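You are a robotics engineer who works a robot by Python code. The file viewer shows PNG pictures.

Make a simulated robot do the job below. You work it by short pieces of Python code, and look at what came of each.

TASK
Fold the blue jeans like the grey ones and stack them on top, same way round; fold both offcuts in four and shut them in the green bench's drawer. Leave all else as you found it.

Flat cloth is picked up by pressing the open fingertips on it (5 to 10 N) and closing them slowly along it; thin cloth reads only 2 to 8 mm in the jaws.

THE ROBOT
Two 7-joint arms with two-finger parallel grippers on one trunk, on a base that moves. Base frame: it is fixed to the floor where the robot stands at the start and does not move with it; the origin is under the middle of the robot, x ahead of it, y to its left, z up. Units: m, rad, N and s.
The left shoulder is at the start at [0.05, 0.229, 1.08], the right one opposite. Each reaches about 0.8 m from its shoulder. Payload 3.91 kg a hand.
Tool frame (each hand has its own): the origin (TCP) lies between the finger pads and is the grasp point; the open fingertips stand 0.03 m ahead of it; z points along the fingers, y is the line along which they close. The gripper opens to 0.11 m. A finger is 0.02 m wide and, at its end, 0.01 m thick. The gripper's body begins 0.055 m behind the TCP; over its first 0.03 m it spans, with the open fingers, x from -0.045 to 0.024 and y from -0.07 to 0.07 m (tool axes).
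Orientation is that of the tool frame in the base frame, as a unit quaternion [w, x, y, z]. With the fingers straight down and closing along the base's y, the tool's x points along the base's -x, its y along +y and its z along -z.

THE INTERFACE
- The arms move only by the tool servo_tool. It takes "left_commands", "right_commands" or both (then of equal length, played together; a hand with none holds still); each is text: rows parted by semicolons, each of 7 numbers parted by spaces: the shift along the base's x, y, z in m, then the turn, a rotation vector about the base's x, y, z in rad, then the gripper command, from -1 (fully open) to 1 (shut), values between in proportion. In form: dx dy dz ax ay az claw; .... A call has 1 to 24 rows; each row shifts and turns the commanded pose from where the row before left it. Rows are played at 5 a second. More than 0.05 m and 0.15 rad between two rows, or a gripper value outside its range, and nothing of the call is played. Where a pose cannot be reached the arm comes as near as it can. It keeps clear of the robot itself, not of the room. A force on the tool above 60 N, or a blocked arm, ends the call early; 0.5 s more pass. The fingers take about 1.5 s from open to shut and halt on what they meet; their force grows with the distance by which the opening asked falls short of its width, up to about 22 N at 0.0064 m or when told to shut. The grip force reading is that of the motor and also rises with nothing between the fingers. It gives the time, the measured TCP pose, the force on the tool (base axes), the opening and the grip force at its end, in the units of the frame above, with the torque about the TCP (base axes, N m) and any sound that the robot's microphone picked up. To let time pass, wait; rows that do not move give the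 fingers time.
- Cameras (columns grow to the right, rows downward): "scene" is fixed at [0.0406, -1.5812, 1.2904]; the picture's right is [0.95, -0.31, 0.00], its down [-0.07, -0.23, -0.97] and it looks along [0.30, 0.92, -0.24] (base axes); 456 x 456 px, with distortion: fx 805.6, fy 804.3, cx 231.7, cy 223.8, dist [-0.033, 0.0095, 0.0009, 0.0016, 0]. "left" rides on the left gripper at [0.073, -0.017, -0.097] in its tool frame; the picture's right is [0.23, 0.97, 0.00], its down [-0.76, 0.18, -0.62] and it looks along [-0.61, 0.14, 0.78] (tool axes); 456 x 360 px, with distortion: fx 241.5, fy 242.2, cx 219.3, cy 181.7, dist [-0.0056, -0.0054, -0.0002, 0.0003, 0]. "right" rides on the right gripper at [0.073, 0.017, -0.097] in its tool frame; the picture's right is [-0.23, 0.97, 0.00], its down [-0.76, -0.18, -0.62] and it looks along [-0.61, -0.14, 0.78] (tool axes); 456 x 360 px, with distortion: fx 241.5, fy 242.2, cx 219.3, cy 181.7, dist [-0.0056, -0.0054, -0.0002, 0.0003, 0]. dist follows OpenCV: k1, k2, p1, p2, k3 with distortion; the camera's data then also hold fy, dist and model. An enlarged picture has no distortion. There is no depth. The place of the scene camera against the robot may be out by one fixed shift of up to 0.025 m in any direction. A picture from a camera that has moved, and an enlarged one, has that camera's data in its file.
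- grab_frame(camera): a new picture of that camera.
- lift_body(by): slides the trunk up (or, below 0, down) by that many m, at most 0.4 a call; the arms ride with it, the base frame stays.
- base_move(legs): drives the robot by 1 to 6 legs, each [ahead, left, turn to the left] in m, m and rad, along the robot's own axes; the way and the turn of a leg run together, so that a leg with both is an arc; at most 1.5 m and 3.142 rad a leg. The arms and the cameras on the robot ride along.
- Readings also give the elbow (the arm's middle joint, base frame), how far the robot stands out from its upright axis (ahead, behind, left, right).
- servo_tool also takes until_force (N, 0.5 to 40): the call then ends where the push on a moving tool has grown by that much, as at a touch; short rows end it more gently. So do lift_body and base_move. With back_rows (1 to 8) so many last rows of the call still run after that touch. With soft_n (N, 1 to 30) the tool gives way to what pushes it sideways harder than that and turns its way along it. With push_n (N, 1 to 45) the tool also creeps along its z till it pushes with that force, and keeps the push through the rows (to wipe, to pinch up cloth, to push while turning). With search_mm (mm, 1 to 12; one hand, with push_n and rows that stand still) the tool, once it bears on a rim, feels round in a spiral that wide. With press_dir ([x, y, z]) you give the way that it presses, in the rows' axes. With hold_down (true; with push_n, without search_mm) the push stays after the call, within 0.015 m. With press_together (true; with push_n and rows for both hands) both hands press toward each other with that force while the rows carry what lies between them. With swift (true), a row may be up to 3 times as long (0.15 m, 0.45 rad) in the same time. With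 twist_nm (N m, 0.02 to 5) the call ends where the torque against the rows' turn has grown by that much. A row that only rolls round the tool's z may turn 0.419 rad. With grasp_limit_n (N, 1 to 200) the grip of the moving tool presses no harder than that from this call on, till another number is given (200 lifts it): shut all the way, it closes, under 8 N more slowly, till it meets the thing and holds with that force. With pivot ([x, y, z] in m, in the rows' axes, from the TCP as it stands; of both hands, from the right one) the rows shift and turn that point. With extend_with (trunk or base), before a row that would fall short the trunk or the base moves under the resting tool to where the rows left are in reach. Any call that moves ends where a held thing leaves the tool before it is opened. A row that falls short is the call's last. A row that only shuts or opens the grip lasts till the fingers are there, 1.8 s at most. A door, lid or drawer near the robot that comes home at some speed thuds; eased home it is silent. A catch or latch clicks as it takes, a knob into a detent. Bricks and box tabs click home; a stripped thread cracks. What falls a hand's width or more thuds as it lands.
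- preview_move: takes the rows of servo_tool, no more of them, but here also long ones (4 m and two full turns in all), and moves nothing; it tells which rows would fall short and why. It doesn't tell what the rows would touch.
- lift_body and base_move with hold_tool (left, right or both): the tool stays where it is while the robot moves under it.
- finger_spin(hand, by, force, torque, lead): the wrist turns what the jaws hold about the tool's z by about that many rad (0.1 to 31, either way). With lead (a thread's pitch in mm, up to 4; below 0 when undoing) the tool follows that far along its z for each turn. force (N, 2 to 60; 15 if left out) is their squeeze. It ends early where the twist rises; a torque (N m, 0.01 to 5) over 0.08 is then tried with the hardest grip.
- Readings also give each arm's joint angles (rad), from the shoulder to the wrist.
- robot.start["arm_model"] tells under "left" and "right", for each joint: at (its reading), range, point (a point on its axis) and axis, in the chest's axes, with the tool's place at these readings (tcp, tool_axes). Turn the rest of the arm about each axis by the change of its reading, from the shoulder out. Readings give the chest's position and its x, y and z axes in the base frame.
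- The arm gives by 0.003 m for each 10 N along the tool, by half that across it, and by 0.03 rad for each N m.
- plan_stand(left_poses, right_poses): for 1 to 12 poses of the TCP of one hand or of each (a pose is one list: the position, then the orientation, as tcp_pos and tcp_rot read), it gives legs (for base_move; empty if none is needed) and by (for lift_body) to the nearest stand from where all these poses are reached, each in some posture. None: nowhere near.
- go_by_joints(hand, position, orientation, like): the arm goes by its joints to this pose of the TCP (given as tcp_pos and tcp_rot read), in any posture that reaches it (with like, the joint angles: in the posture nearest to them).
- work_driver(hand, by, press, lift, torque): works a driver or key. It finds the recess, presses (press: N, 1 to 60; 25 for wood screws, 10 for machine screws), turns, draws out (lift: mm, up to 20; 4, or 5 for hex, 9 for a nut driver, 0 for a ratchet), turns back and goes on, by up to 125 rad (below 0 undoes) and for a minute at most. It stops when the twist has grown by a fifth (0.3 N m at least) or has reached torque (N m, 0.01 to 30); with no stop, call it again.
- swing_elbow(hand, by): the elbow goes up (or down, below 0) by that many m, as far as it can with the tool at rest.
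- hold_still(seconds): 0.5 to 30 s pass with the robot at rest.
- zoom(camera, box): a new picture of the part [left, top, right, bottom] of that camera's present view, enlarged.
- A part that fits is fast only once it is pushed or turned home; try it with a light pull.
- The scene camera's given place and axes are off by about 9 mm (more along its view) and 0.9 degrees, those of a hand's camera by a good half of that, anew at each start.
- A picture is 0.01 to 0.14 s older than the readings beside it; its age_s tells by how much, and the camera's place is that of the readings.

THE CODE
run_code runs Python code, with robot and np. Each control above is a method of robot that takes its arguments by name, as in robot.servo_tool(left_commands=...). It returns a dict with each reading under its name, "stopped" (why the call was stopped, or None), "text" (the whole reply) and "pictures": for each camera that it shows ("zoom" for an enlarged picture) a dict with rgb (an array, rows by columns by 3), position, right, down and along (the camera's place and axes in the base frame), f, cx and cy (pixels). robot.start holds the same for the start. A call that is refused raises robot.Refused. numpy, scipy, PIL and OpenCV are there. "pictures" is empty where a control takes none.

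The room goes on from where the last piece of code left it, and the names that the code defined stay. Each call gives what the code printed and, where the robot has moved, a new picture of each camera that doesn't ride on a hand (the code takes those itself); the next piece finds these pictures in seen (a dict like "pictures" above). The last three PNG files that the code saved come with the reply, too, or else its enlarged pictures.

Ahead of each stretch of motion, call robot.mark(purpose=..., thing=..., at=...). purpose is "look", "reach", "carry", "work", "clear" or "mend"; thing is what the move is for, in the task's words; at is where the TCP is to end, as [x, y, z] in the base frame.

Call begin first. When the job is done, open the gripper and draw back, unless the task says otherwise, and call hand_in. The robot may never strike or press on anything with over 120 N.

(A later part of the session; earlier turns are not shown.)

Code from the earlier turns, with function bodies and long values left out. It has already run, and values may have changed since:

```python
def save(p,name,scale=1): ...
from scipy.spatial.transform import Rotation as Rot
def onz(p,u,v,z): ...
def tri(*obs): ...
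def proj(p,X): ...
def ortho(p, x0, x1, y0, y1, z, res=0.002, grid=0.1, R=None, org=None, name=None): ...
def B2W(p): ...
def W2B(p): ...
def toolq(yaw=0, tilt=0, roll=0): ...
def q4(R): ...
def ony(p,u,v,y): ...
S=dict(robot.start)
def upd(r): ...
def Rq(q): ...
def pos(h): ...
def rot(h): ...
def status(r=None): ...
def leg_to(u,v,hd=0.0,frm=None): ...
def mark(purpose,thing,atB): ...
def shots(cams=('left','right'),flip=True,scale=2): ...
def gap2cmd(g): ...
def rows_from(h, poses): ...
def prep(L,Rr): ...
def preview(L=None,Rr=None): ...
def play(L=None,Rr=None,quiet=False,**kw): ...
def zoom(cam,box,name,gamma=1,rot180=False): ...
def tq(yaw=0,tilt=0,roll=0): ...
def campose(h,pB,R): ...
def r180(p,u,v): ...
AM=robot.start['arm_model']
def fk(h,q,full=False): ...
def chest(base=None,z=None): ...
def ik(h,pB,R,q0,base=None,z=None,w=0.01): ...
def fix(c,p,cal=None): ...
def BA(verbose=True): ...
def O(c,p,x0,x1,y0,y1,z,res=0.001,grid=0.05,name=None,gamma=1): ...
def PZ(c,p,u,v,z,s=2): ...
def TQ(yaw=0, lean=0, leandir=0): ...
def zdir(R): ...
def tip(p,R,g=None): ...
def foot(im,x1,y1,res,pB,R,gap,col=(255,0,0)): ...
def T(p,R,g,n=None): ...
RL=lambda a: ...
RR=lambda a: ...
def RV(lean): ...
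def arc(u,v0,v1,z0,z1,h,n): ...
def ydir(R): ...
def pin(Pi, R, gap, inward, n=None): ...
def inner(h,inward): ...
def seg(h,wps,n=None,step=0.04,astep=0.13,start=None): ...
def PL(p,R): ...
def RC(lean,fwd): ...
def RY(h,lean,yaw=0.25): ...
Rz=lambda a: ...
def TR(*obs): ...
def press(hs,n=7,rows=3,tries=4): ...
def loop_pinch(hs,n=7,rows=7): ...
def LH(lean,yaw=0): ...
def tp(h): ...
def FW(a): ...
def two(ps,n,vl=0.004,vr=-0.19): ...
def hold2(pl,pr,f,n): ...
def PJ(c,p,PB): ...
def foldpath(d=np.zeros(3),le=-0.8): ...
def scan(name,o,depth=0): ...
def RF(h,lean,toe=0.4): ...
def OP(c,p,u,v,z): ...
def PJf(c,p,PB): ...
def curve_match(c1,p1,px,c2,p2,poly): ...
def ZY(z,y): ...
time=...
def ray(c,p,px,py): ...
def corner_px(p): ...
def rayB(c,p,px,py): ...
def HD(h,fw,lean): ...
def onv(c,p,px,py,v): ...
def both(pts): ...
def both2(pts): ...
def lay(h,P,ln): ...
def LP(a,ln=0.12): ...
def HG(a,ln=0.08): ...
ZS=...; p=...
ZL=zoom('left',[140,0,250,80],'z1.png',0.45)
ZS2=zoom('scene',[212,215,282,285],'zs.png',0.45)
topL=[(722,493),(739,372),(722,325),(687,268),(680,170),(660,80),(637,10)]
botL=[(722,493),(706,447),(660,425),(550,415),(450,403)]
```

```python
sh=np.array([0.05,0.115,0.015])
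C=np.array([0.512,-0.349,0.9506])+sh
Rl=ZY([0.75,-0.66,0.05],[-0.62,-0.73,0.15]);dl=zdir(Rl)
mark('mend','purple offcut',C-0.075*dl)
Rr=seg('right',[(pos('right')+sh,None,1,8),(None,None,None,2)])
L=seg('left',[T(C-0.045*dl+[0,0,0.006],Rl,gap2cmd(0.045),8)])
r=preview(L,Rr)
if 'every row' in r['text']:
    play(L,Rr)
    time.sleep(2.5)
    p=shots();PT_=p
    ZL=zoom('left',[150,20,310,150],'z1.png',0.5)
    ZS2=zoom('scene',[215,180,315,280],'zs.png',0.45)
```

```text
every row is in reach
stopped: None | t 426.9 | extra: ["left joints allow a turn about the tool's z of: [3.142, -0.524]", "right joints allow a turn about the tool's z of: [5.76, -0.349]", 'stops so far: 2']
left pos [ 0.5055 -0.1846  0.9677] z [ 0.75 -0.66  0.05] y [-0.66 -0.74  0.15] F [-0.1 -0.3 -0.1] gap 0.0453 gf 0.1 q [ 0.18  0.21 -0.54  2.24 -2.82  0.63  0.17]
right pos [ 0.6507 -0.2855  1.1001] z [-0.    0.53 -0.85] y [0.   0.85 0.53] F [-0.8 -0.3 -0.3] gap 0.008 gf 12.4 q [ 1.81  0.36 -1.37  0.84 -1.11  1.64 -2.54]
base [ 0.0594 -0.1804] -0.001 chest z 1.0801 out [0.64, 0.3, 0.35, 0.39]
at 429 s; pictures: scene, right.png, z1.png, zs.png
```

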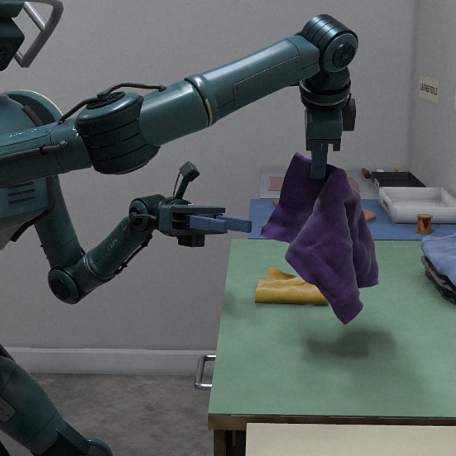

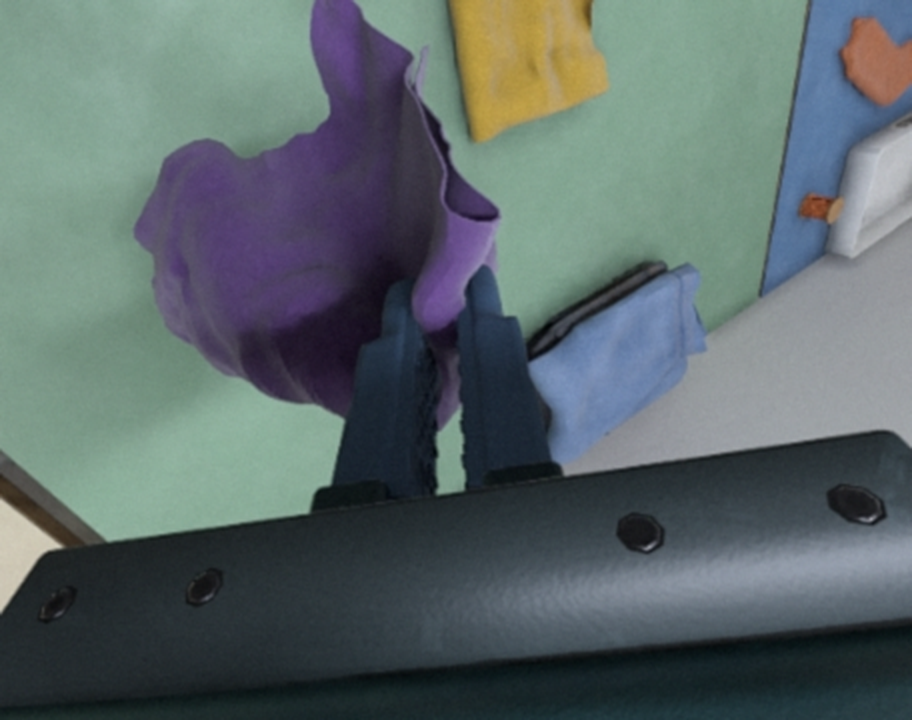

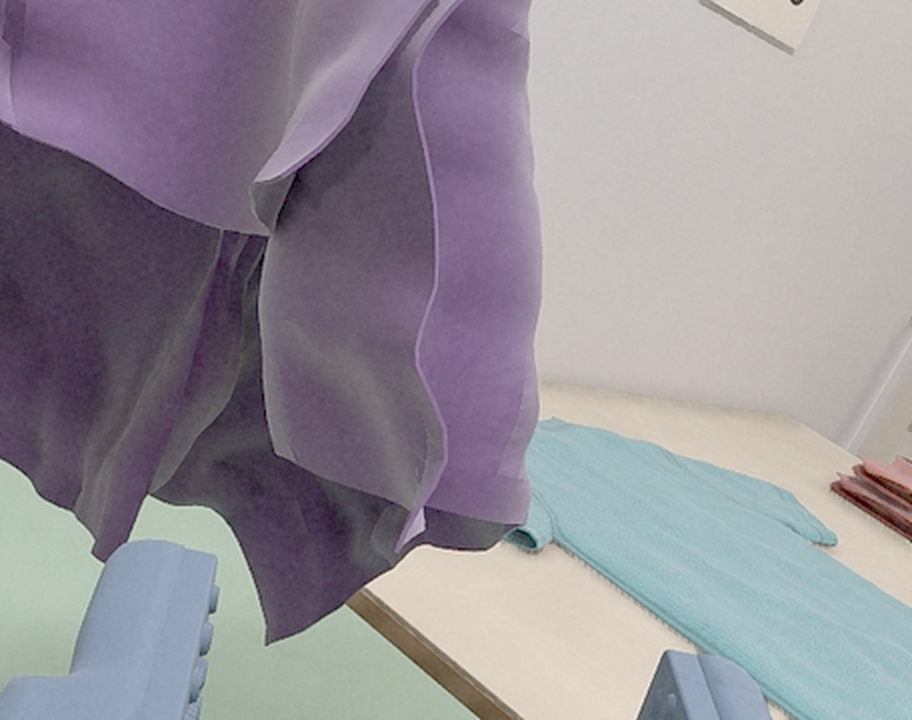

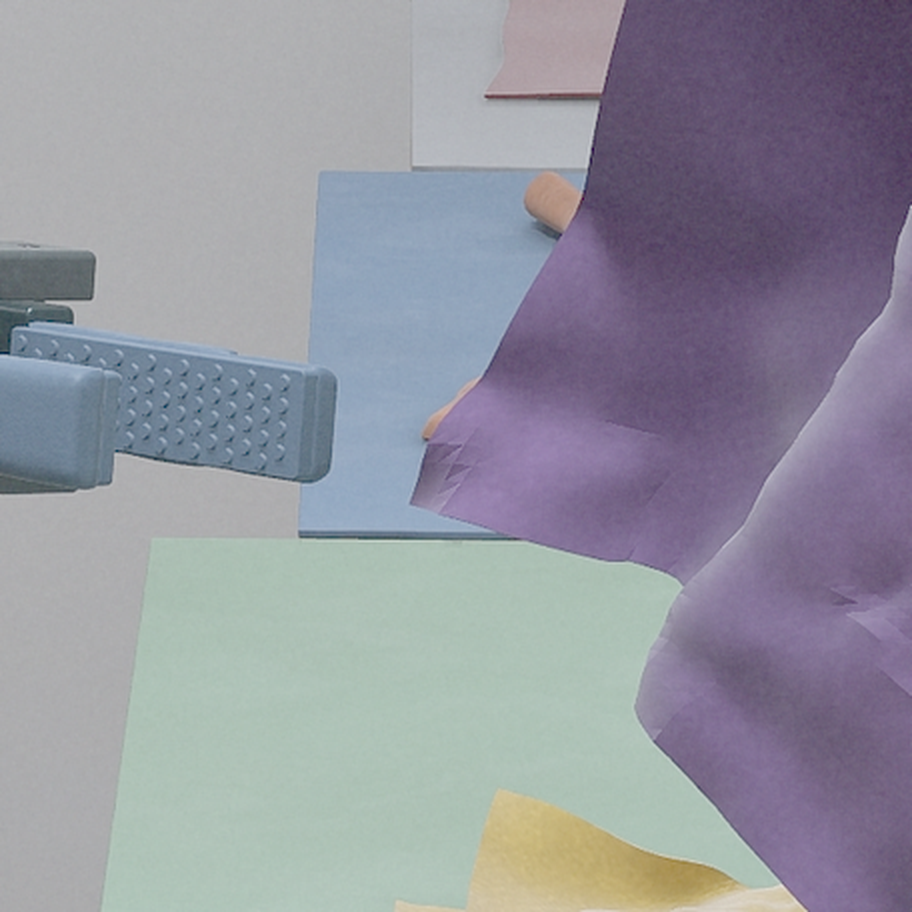

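```python
C,e=TR(('left',ZL,399,552),('scene',ZS2,410,503));print(C,e)
Ml=np.stack([np.cross(ydir(Rl),zdir(Rl)),ydir(Rl),zdir(Rl)],1)
Pf=inner('left',[1,0,0])+0.01*Ml[:,0]
F_,e=TR(('left',ZL,217,556),('scene',ZS2,305,366));print('finger',F_,Pf,e)
rel=Ml.T@(C+(Pf-F_)-tp('left'));print(rel)
Pt=tp('left')+Ml@(rel+[0.006,0.002,0.021])
mark('mend','purple offcut',tip(Pt,Rl))
L=seg('left',[T(Pt,Rl,gap2cmd(0.03),5),(None,None,gap2cmd(0.012),2),(None,None,1,1),(None,None,1,1)])
r=preview(L,None)
if 'every row' in r['text']:
    play(L,None)
    p=shots(['left'])
    ZS2=zoom('scene',[215,180,315,280],'zs.png',0.45)
```

```text
[ 0.5606 -0.2361  0.9649] [0.0012, 0.0012]
finger [ 0.5403 -0.1848  0.9765] [ 0.5436 -0.1863  0.9757] [0.0015, 0.0015]
[-0.0076  0.0001  0.0485]
every row is in reach
stopped: None | t 441.5 | extra: ["left joints allow a turn about the tool's z of: [3.142, 0.0]", 'stops so far: 2']
left pos [ 0.5561 -0.2326  0.9704] z [ 0.75 -0.66  0.05] y [-0.66 -0.73  0.15] F [0.1 0.4 0.2] gap 0.0019 gf 8.2 q [ 0.26 -0.05 -0.49  2.   -2.75  0.66 -0.07]
right pos [ 0.6507 -0.2856  1.1   ] z [-0.    0.53 -0.85] y [0.   0.85 0.53] F [-0.9 -0.3 -0.2] gap 0.008 gf 12.2 q [ 1.81  0.36 -1.37  0.84 -1.11  1.64 -2.54]
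base [ 0.0594 -0.1804] -0.001 chest z 1.0811 out [0.64, 0.3, 0.3, 0.39]
at 442 s; pictures: scene, left.png, zs.png
```

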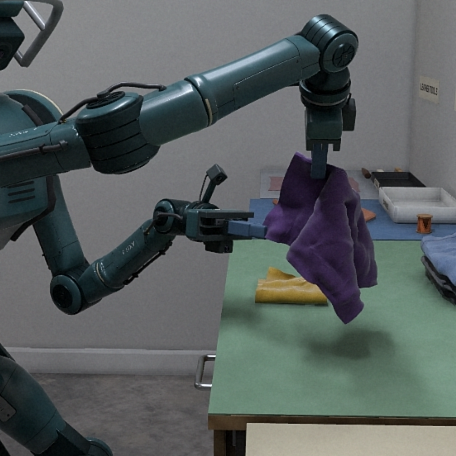

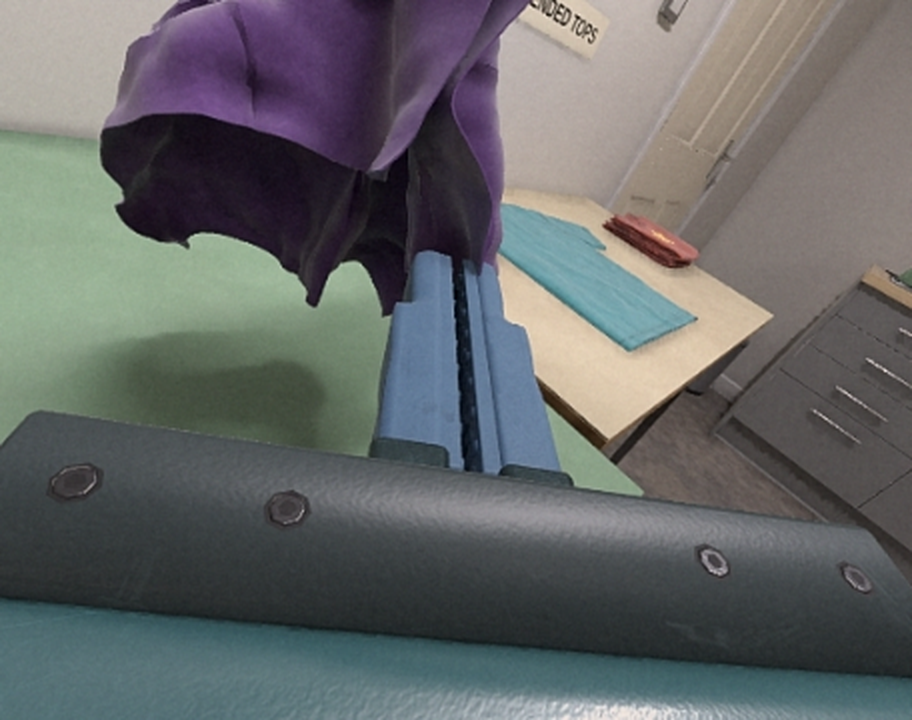

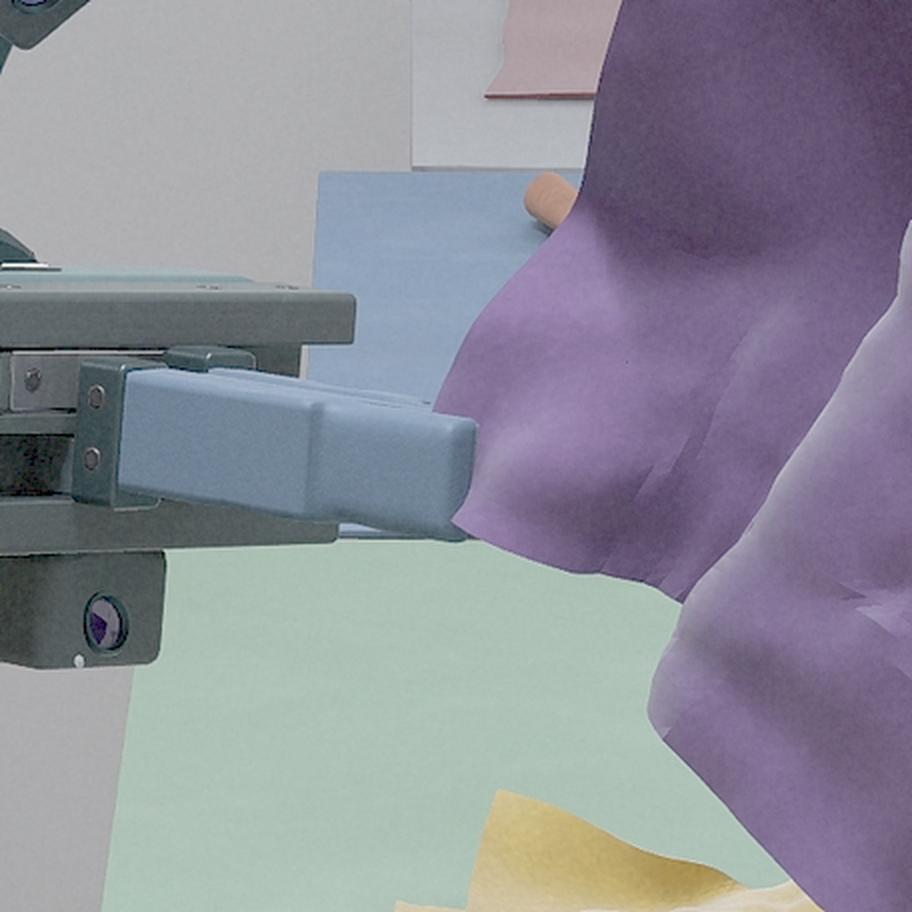

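```python
def RH(lean,yaw=0): return Rz(yaw)*TQ(-1.571,lean,np.pi/2)
mark('mend','purple offcut',[0.58,-0.22,1.16])
Rl2=ZY([0.6,-0.55,-0.57],[-0.68,-0.73,0.0])
L=seg('left',[T([0.58,-0.22,1.08],Rl2,1,7),(None,None,1,3),T([0.60,-0.23,1.135],HD('left',0.42,0.45),1,9),(None,None,1,5)])
Rr=seg('right',[T([0.65,-0.295,1.06],RV(0.6),1,7),(None,None,gap2cmd(0.04),3),T([0.64,-0.37,1.085],Rz(-0.2)*RV(0.75),gap2cmd(0.045),3),T([0.53,-0.45,0.985],RH(1.42,-0.4),gap2cmd(0.045),11)])
print(len(L),len(Rr))
r=preview(L,Rr)
if 'every row' in r['text']:
    play(L,Rr)
    time.sleep(2.5)
    p=shots();PU_=p
    ZS=zoom('scene',[190,110,420,360],'zs.png',0.5)
```

```text
24 26
every row is in reach
stopped: None | t 448.3 | extra: ["left joints allow a turn about the tool's z of: [2.443, -3.665]", "right joints allow a turn about the tool's z of: [4.712, -1.396]", 'stops so far: 2']
left pos [ 0.5891 -0.2175  1.16  ] z [ 0.37 -0.44 -0.82] y [-0.91 -0.   -0.41] F [-0.1 -0.1  0. ] gap 0.0018 gf 8.4 q [ 1.61  0.08 -0.77  1.32 -1.95  1.76 -0.58]
right pos [ 0.5185 -0.4775  0.9893] z [ 0.39  0.91 -0.15] y [ 0.92 -0.39  0.  ] F [-1.5 -1.5 -1.9] gap 0.045 gf 0.1 q [ 1.13  1.47 -1.3   1.77 -0.14  0.86 -1.64]
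base [ 0.0594 -0.1804] -0.001 chest z 1.0815 out [0.57, 0.3, 0.31, 0.59]
at 449 s; pictures: scene, left.png, right.png, zs.png
```

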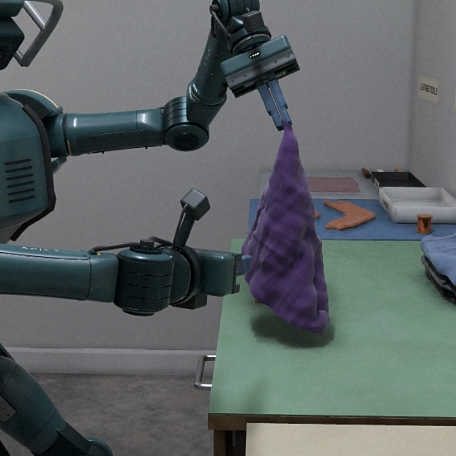

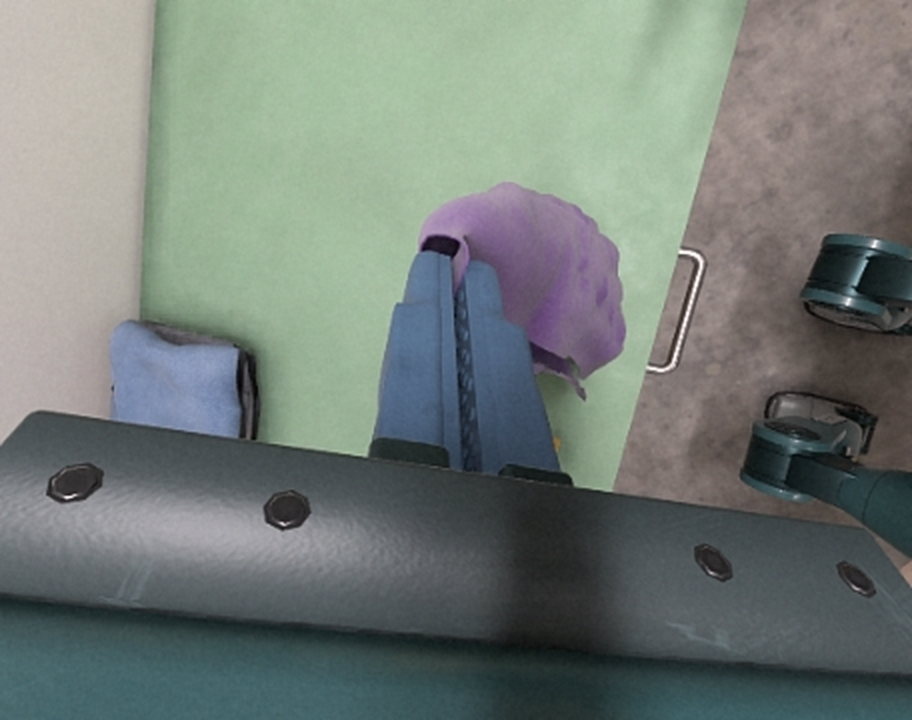

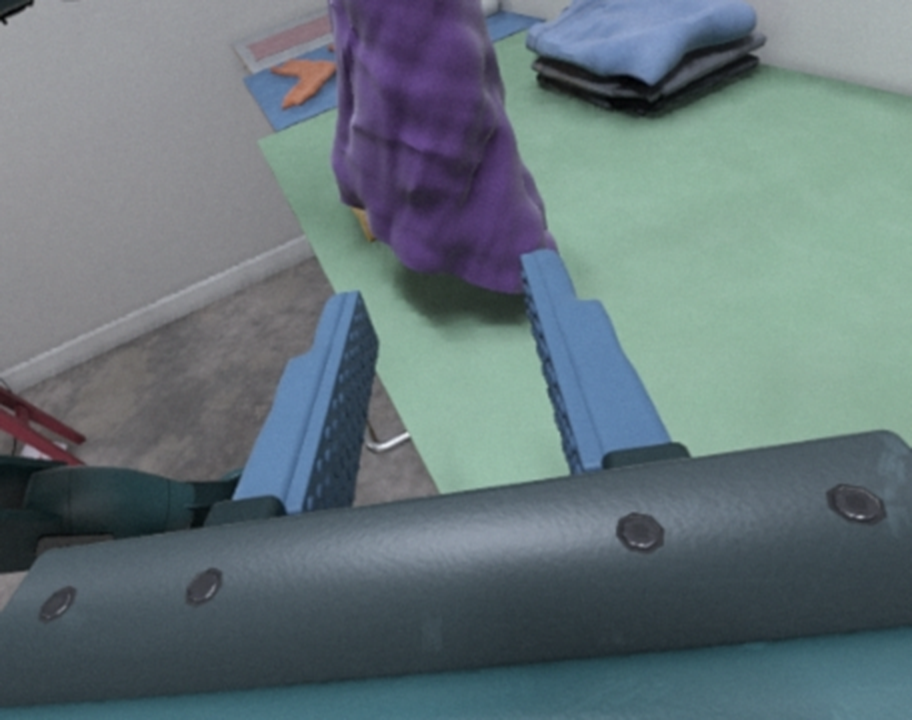

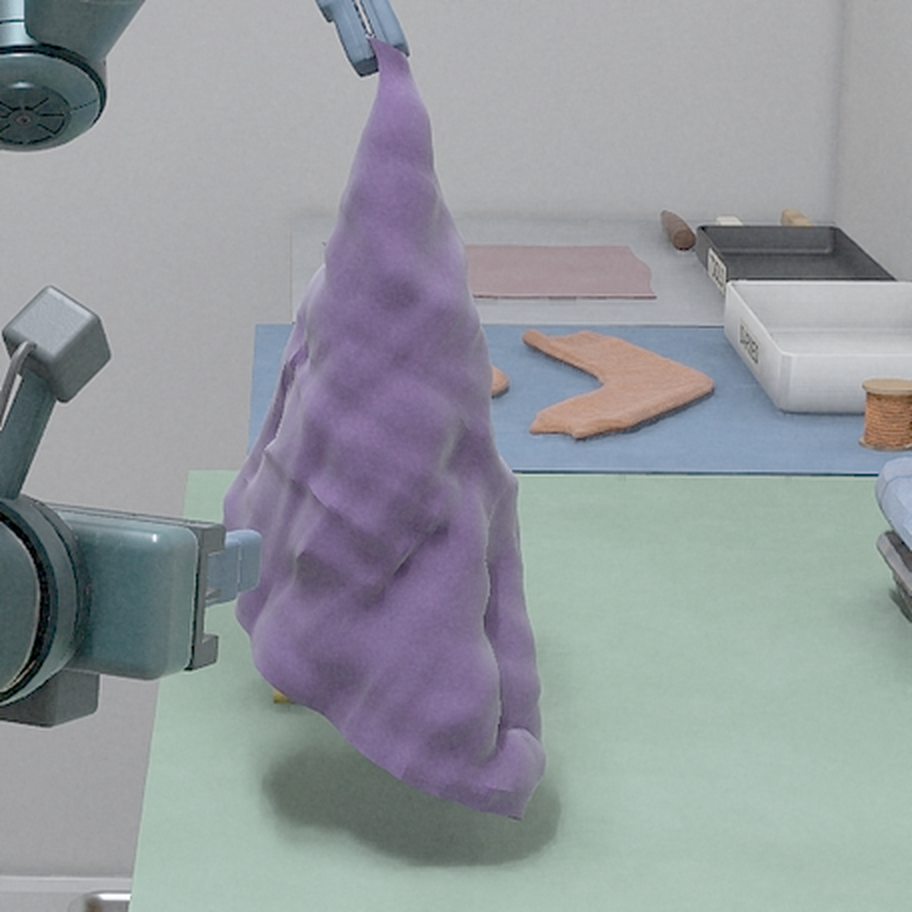

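```python
print([PZ('left',p['left'],583,400,z) for z in (0.9,0.93,0.96)])
mark('mend','purple offcut',[0.6,-0.22,1.17])
Rn=rot('left')*Rot.from_rotvec([0,0,-1.9])
L=seg('left',[T([0.61,-0.23,1.145],Rn,1,14),(None,None,1,2)])
r=preview(L,None)
if 'every row' in r['text']:
    play(L,None)
    time.sleep(2.5)
    p=shots();PV_=p
    ZS=zoom('scene',[190,110,420,360],'zs.png',0.5)
```

```text
[array([ 0.546 , -0.1552,  0.9   ]), array([ 0.5468, -0.1618,  0.93  ]), array([ 0.5476, -0.1684,  0.96  ])]
every row is in reach
stopped: None | t 452.0 | extra: ["left joints allow a turn about the tool's z of: [4.189, -1.92]", 'stops so far: 2']
left pos [ 0.5995 -0.2166  1.1699] z [ 0.37 -0.44 -0.82] y [ 0.12 -0.85  0.51] F [-0.3 -0.1  0.1] gap 0.0018 gf 7.8 q [ 1.62  0.04 -0.71  1.24 -2.    1.78  1.26]
right pos [ 0.5185 -0.4775  0.9894] z [ 0.39  0.91 -0.15] y [ 0.92 -0.39  0.  ] F [-1.6 -1.7 -1.5] gap 0.045 gf 0.0 q [ 1.14  1.47 -1.3   1.77 -0.15  0.86 -1.64]
base [ 0.0594 -0.1804] -0.001 chest z 1.0802 out [0.59, 0.3, 0.3, 0.59]
at 452 s; pictures: scene, left.png, right.png, zs.png
```

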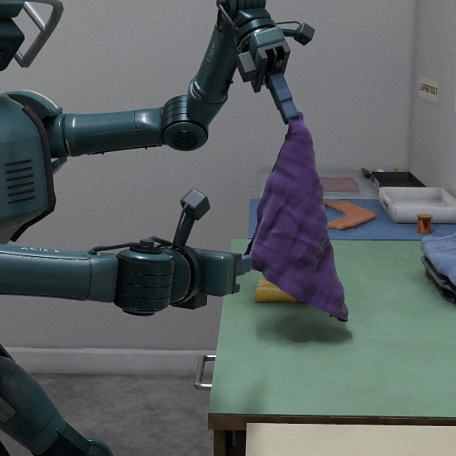

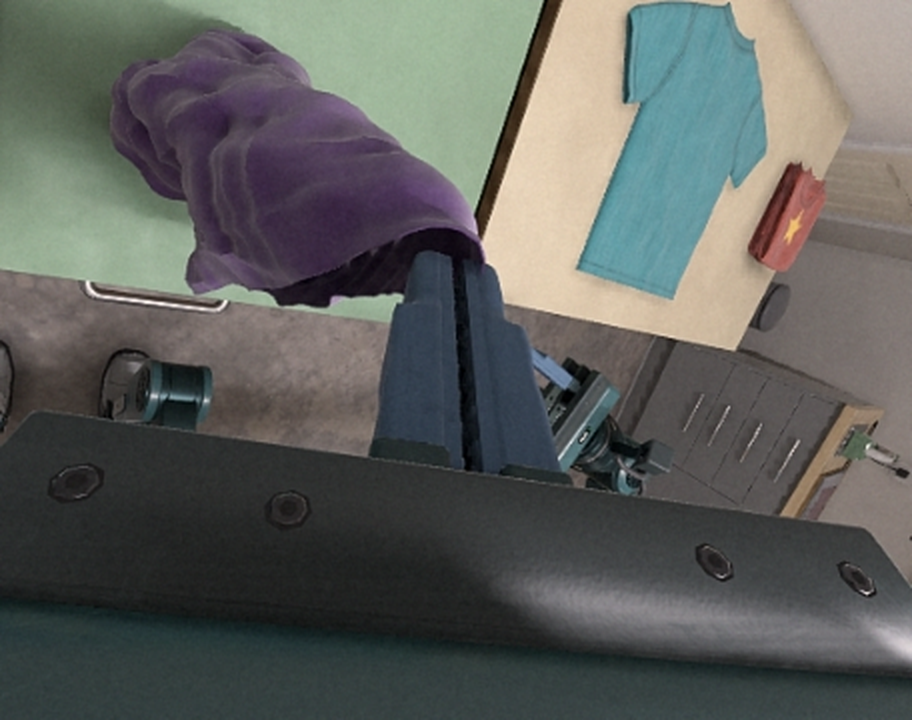

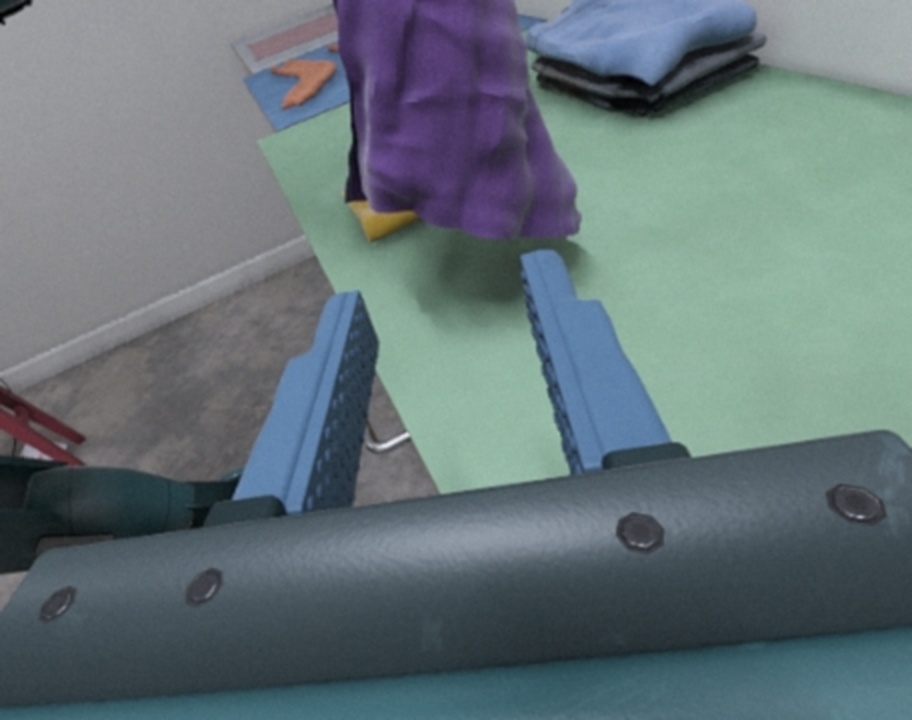

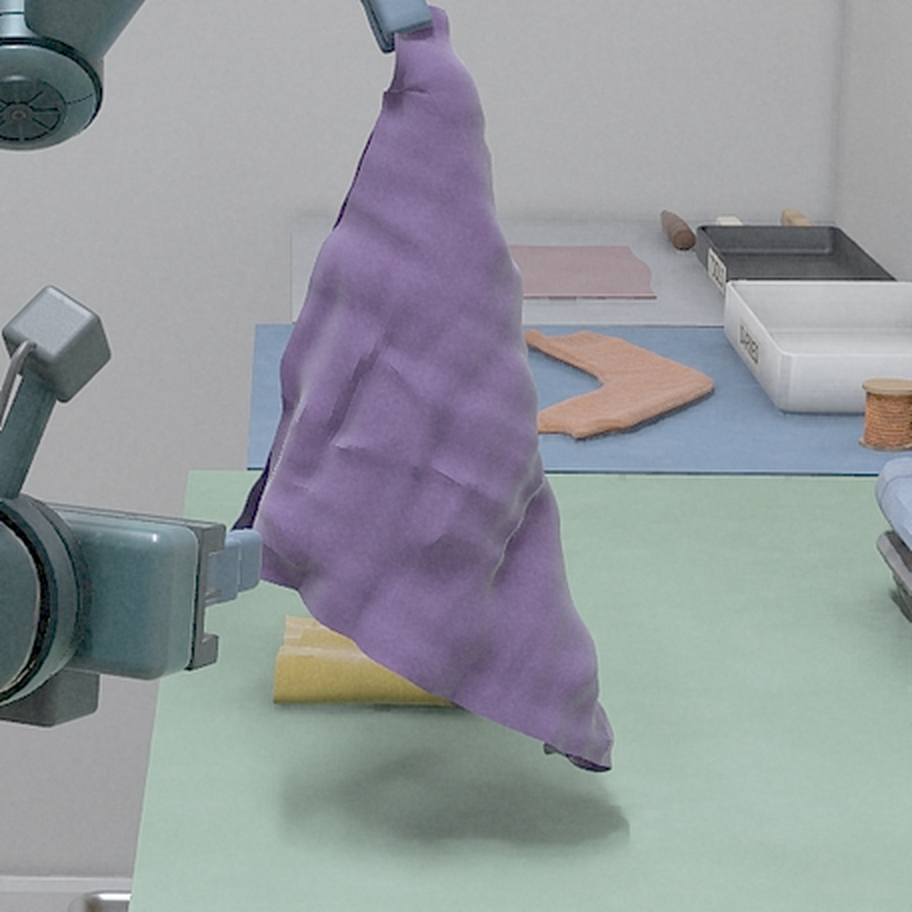

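```python
ZL=zoom('left',[80,90,220,180],'z1.png',0.45)
ZR=zoom('right',[150,30,250,130],'z2.png',0.45)
ZS2=zoom('scene',[225,200,305,290],'zs.png',0.45)
```

```text
at 452 s; pictures: z1.png, z2.png, zs.png
```

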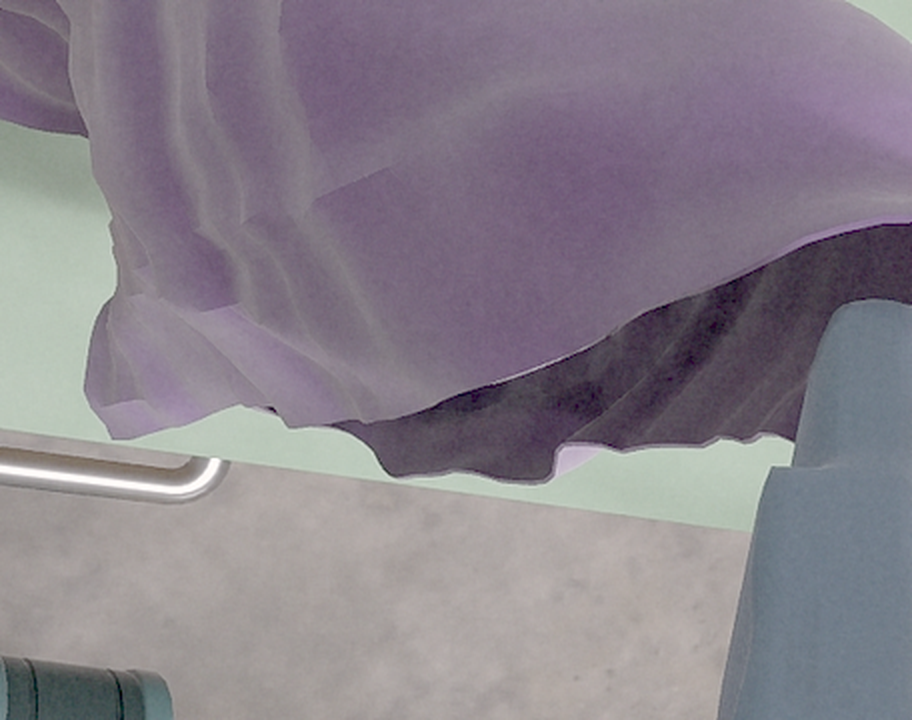

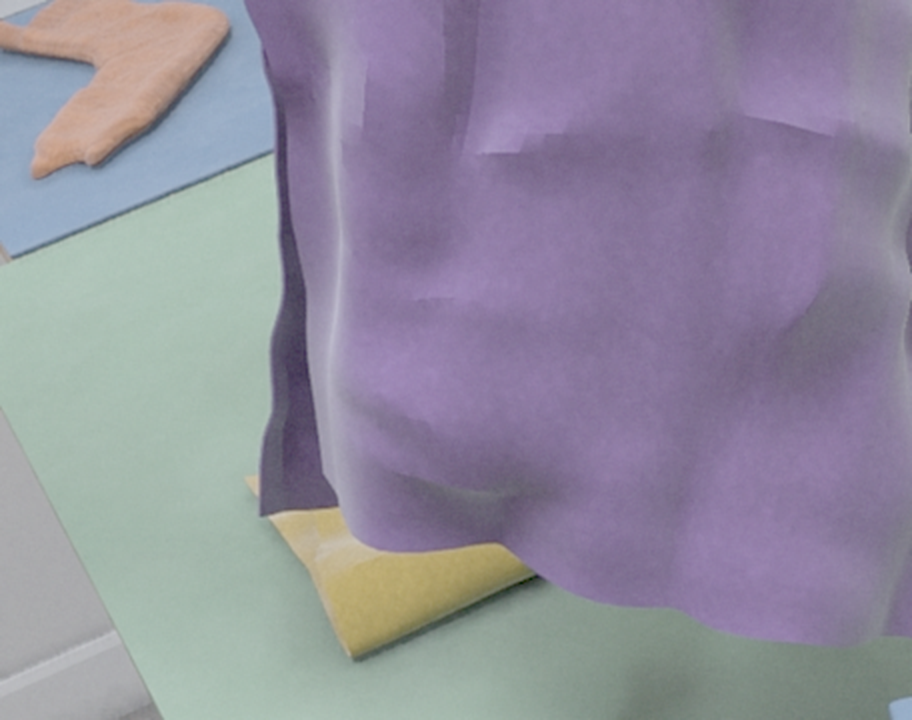

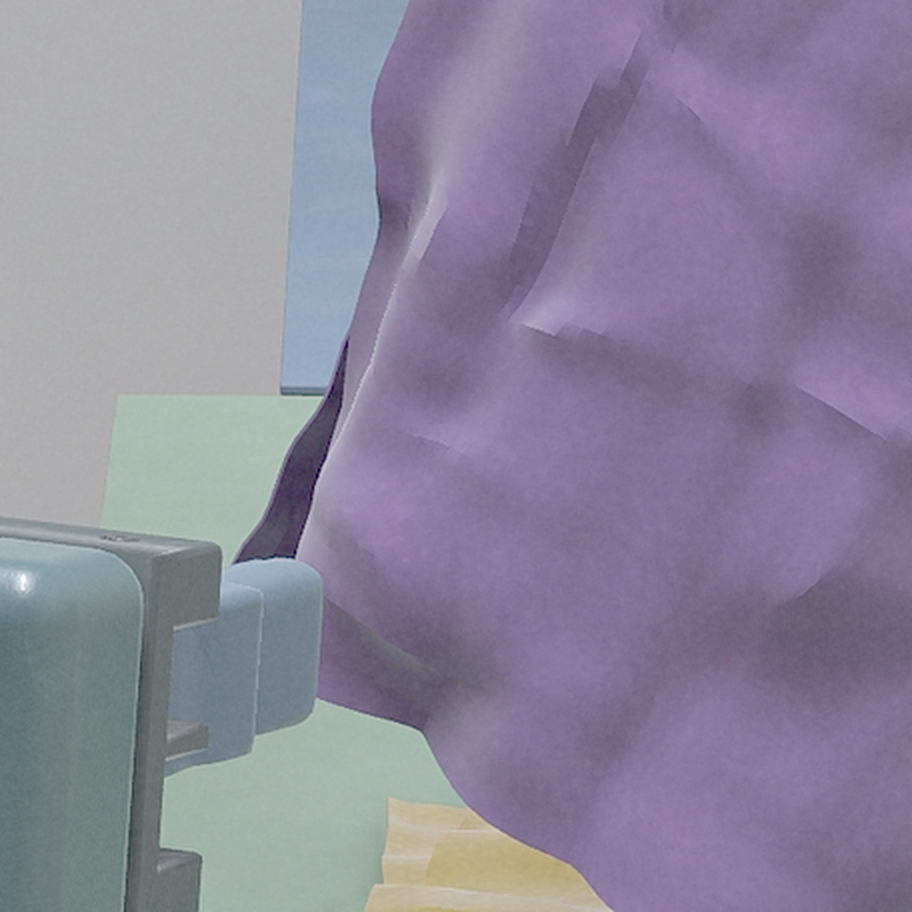

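```python
print('BR',TR(('right',ZR,261,517),('left',ZL,112,438)))
topR=[(261,517),(262,445),(274,410),(271,340),(285,290),(279,220),(275,85),(262,40)]
for px in [(165,425),(240,405),(287,426),(365,422),(440,402)]: print('top',curve_match('left',ZL,px,'right',ZR,topR))
for px in [(234,562),(262,520),(292,445),(346,340)]: print('topS',curve_match('scene',ZS2,px,'right',ZR,topR))
botR=[(261,517),(335,507),(420,497)]
for px in [(95,412),(84,385),(90,335),(110,300)]: print('bot',curve_match('left',ZL,px,'right',ZR,botR))
nlR=[(325,470),(340,520),(380,550),(500,543),(560,590)]
for px in [(318,697),(370,712),(420,730)]: print('NLbot',curve_match('scene',ZS2,px,'right',ZR,nlR))
print([PZ('left',ZL,*px,0.93) for px in [(275,410),(335,425),(392,476)]])
```

```text
BR (array([ 0.5345, -0.2184,  0.9127]), [0.0033, 0.0033])
top (array([ 0.5367, -0.2266,  0.9156]), 0.0002, array([261., 517.]))
top (array([ 0.5517, -0.2302,  0.95  ]), 0.0, array([275., 326.]))
top (array([ 0.5498, -0.2387,  0.9524]), 0.0, array([273., 331.]))
top (array([ 0.56  , -0.2426,  0.981 ]), 0.0, array([277., 150.]))
top (array([ 0.565 , -0.2502,  0.9916]), 0.0035, array([275.,  85.]))
topS (array([ 0.5363, -0.2577,  0.9379]), 0.0001, array([262., 472.]))
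topS (array([ 0.5405, -0.2562,  0.9444]), 0.0, array([269., 426.]))
topS (array([ 0.5449, -0.2595,  0.9572]), 0.0, array([272., 352.]))
topS (array([ 0.5527, -0.2597,  0.9739]), 0.0001, array([280., 237.]))
bot (array([ 0.5368, -0.2146,  0.9103]), 0.0014, array([261., 517.]))
bot (array([ 0.5401, -0.2119,  0.9082]), 0.0, array([269., 516.]))
bot (array([ 0.5498, -0.2119,  0.9055]), 0.0001, array([315., 510.]))
bot (array([ 0.5578, -0.2146,  0.9044]), 0.0001, array([356., 505.]))
NLbot (array([ 0.5501, -0.267 ,  0.9198]), 0.0003, array([380., 550.]))
NLbot (array([ 0.5567, -0.1967,  0.8967]), 0.0, array([336., 508.]))
NLbot (array([ 0.5656, -0.2701,  0.9158]), 0.0, array([467., 545.]))
[array([ 0.5472, -0.2429,  0.93  ]), array([ 0.5463, -0.2556,  0.93  ]), array([ 0.5373, -0.2701,  0.93  ])]
at 452 s; pictures: none, as the robot has not moved
```

```python
mark('mend','purple offcut',[0.495,-0.36,0.93])
Rn=Rz(0.25)*rot('left')*Rot.from_rotvec([0,0,-0.3])
L=seg('left',[T([0.63,-0.265,1.16],Rn,1,7),(None,None,1,3)])
Rg=ZY([0.71,0.70,0.05],[0.70,-0.71,0.0])
Rr=seg('right',[T([0.512,-0.338,0.928],Rg,gap2cmd(0.035),9)])
r=preview(L,Rr)
if 'every row' in r['text']:
    play(L,Rr)
    time.sleep(2.8)
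    p=shots();PW_=p
    ZR=zoom('right',[150,20,310,150],'z2.png',0.45)
    ZS2=zoom('scene',[215,200,315,300],'zs.png',0.45)
```

```text
every row is in reach
stopped: None | t 455.0 | extra: ["left joints allow a turn about the tool's z of: [4.712, -1.396]", "right joints allow a turn about the tool's z of: [6.283, -2.094]", 'stops so far: 2']
left pos [ 0.6156 -0.2551  1.1849] z [ 0.47 -0.33 -0.82] y [ 0.56 -0.61  0.57] F [-0.2 -0.2  0. ] gap 0.0018 gf 7.5 q [ 1.72 -0.11 -0.76  1.05 -2.16  1.76  1.75]
right pos [ 0.4909 -0.3584  0.9267] z [0.71 0.7  0.05] y [ 0.7  -0.71  0.  ] F [-1.5 -2.9 -2.8] gap 0.036 gf 0.2 q [ 0.02  1.11 -0.44  2.22  0.84  0.08 -3.02]
base [ 0.0594 -0.1804] -0.001 chest z 1.0807 out [0.58, 0.3, 0.3, 0.58]
at 457 s; pictures: scene, right.png, z2.png, zs.png
```

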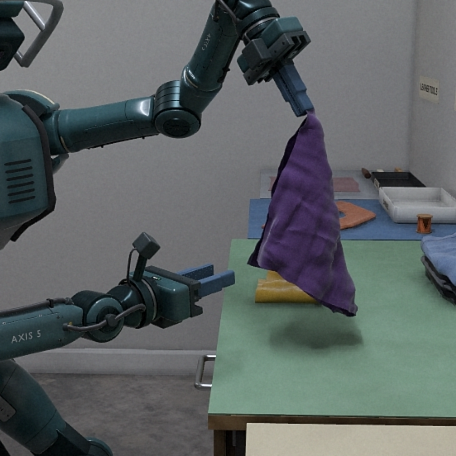

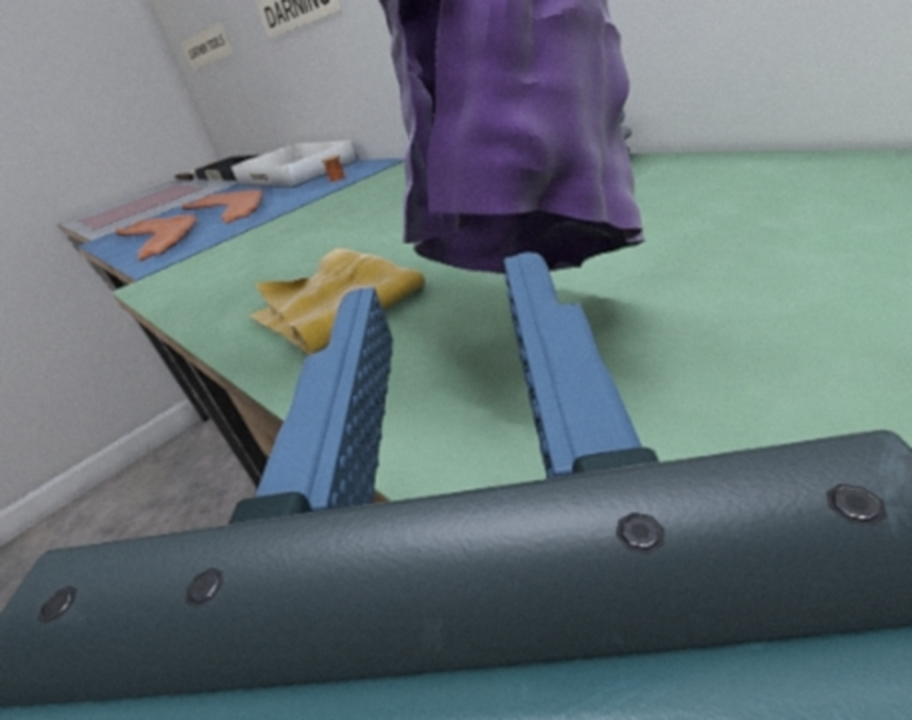

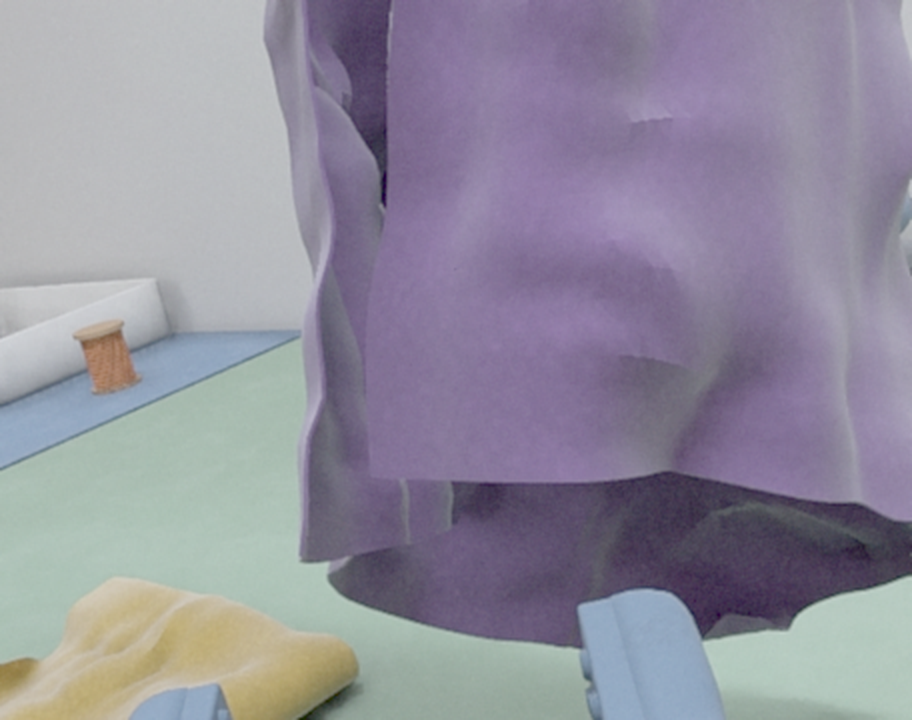

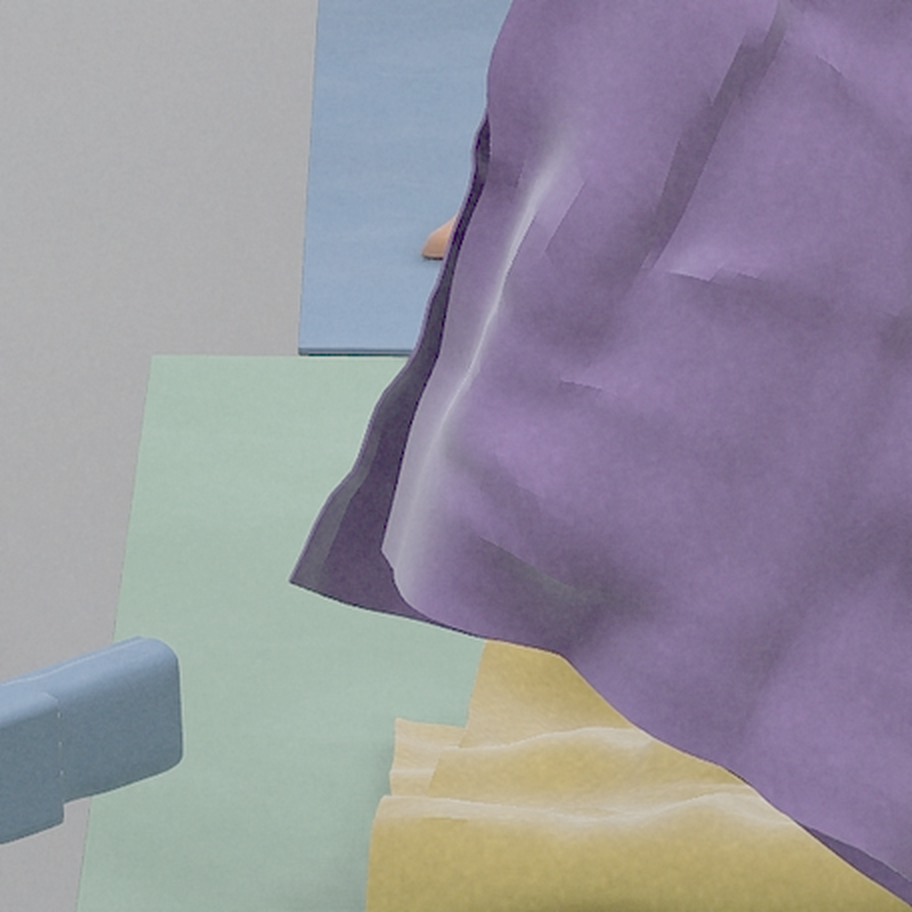

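```python
C,e=TR(('right',ZR,300,561),('scene',ZS2,290,581));print('BR',C,e)
N_,e=TR(('right',ZR,371,477),('scene',ZS2,382,550));print('NL',N_,e)
for px in [(330,495),(356,465),(378,405),(412,355)]: print('top',curve_match('scene',ZS2,px,'right',ZR,[(300,561),(303,450),(322,400),(318,290),(333,240),(318,100)]))
for px in [(330,597),(360,607),(410,618)]: print('bot',curve_match('scene',ZS2,px,'right',ZR,[(300,561),(345,557),(410,543),(450,525)]))
Mr=np.stack([np.cross(ydir(Rg),zdir(Rg)),ydir(Rg),zdir(Rg)],1)
Pf=inner('right',[1,-1,0])+0.01*Mr[:,0]
F_,e=TR(('right',ZR,579,603),('scene',ZS2,140,637));print('finger',F_,Pf,e)
print(W2B(S['right_elbow']))
```

```text
BR [ 0.5421 -0.2807  0.9271] [0.0042, 0.0042]
NL [ 0.5577 -0.2821  0.9337] [0.0039, 0.0039]
top (array([ 0.5495, -0.2871,  0.9484]), 0.0001, array([321., 370.]))
top (array([ 0.5536, -0.2838,  0.9527]), 0.0, array([319., 328.]))
top (array([ 0.5571, -0.2868,  0.9638]), 0.0001, array([332., 235.]))
top (array([ 0.5624, -0.2822,  0.9715]), 0.0001, array([325., 163.]))
bot (array([ 0.5488, -0.2714,  0.9224]), 0.0037, array([300., 561.]))
bot (array([ 0.5538, -0.2644,  0.9191]), 0.0034, array([300., 561.]))
bot (array([ 0.5622, -0.2527,  0.914 ]), 0.0034, array([300., 561.]))
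finger [ 0.5209 -0.3542  0.9399] [ 0.5245 -0.3507  0.9383] [0.0028, 0.0028]
[ 0.1277 -0.687   0.9361]
at 457 s; pictures: none, as the robot has not moved
```

```python
print(np.round(AM['right']['range'],2).tolist())
Cb=C+(Pf-F_);print(Cb)
Rg2=ZY([0.77,0.62,-0.17],[0.62,-0.77,0.0]);M2=np.stack([np.cross(ydir(Rg2),zdir(Rg2)),ydir(Rg2),zdir(Rg2)],1)
iw=[1,-1,0]
def at(dz,dy,dx): return Cb+M2@np.array([dx,dy,dz])
mark('mend','purple offcut',at(-0.025,0,0))
Rr=seg('right',[pin(at(-0.025,0.009,0.001),Rg2,0.03,iw,4),pin(at(0.002,0.009,0.001),Rg2,0.03,iw,3)])
r=preview(None,Rr)
if 'every row' in r['text']:
    play(None,Rr)
    ZR=zoom('right',[165,70,285,170],'z2.png',0.45)
    ZS2=zoom('scene',[225,235,285,295],'zs.png',0.45)
```

```text
[[-1.15, 2.97], [-0.4, 2.57], [-2.57, 2.57], [0.03, 2.51], [-2.86, 2.86], [-2.01, 2.01], [-3.0, 3.0]]
[ 0.5458 -0.2772  0.9255]
every row is in reach
stopped: None | t 459.7 | extra: ["right joints allow a turn about the tool's z of: [2.793, -2.269]", 'stops so far: 2']
left pos [ 0.6156 -0.255   1.1848] z [ 0.47 -0.33 -0.82] y [ 0.56 -0.61  0.57] F [-0.5 -0.2 -0.2] gap 0.0018 gf 8.4 q [ 1.71 -0.11 -0.76  1.06 -2.16  1.76  1.75]
right pos [ 0.5209 -0.2907  0.9316] z [ 0.76  0.62 -0.17] y [ 0.63 -0.78 -0.  ] F [-1.4 -3.4 -2.5] gap 0.0301 gf 0.0 q [ 0.33  0.82 -0.6   2.27  0.42 -0.56 -2.66]
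base [ 0.0594 -0.1804] -0.001 chest z 1.0812 out [0.58, 0.3, 0.3, 0.52]
at 460 s; pictures: scene, z2.png, zs.png
```

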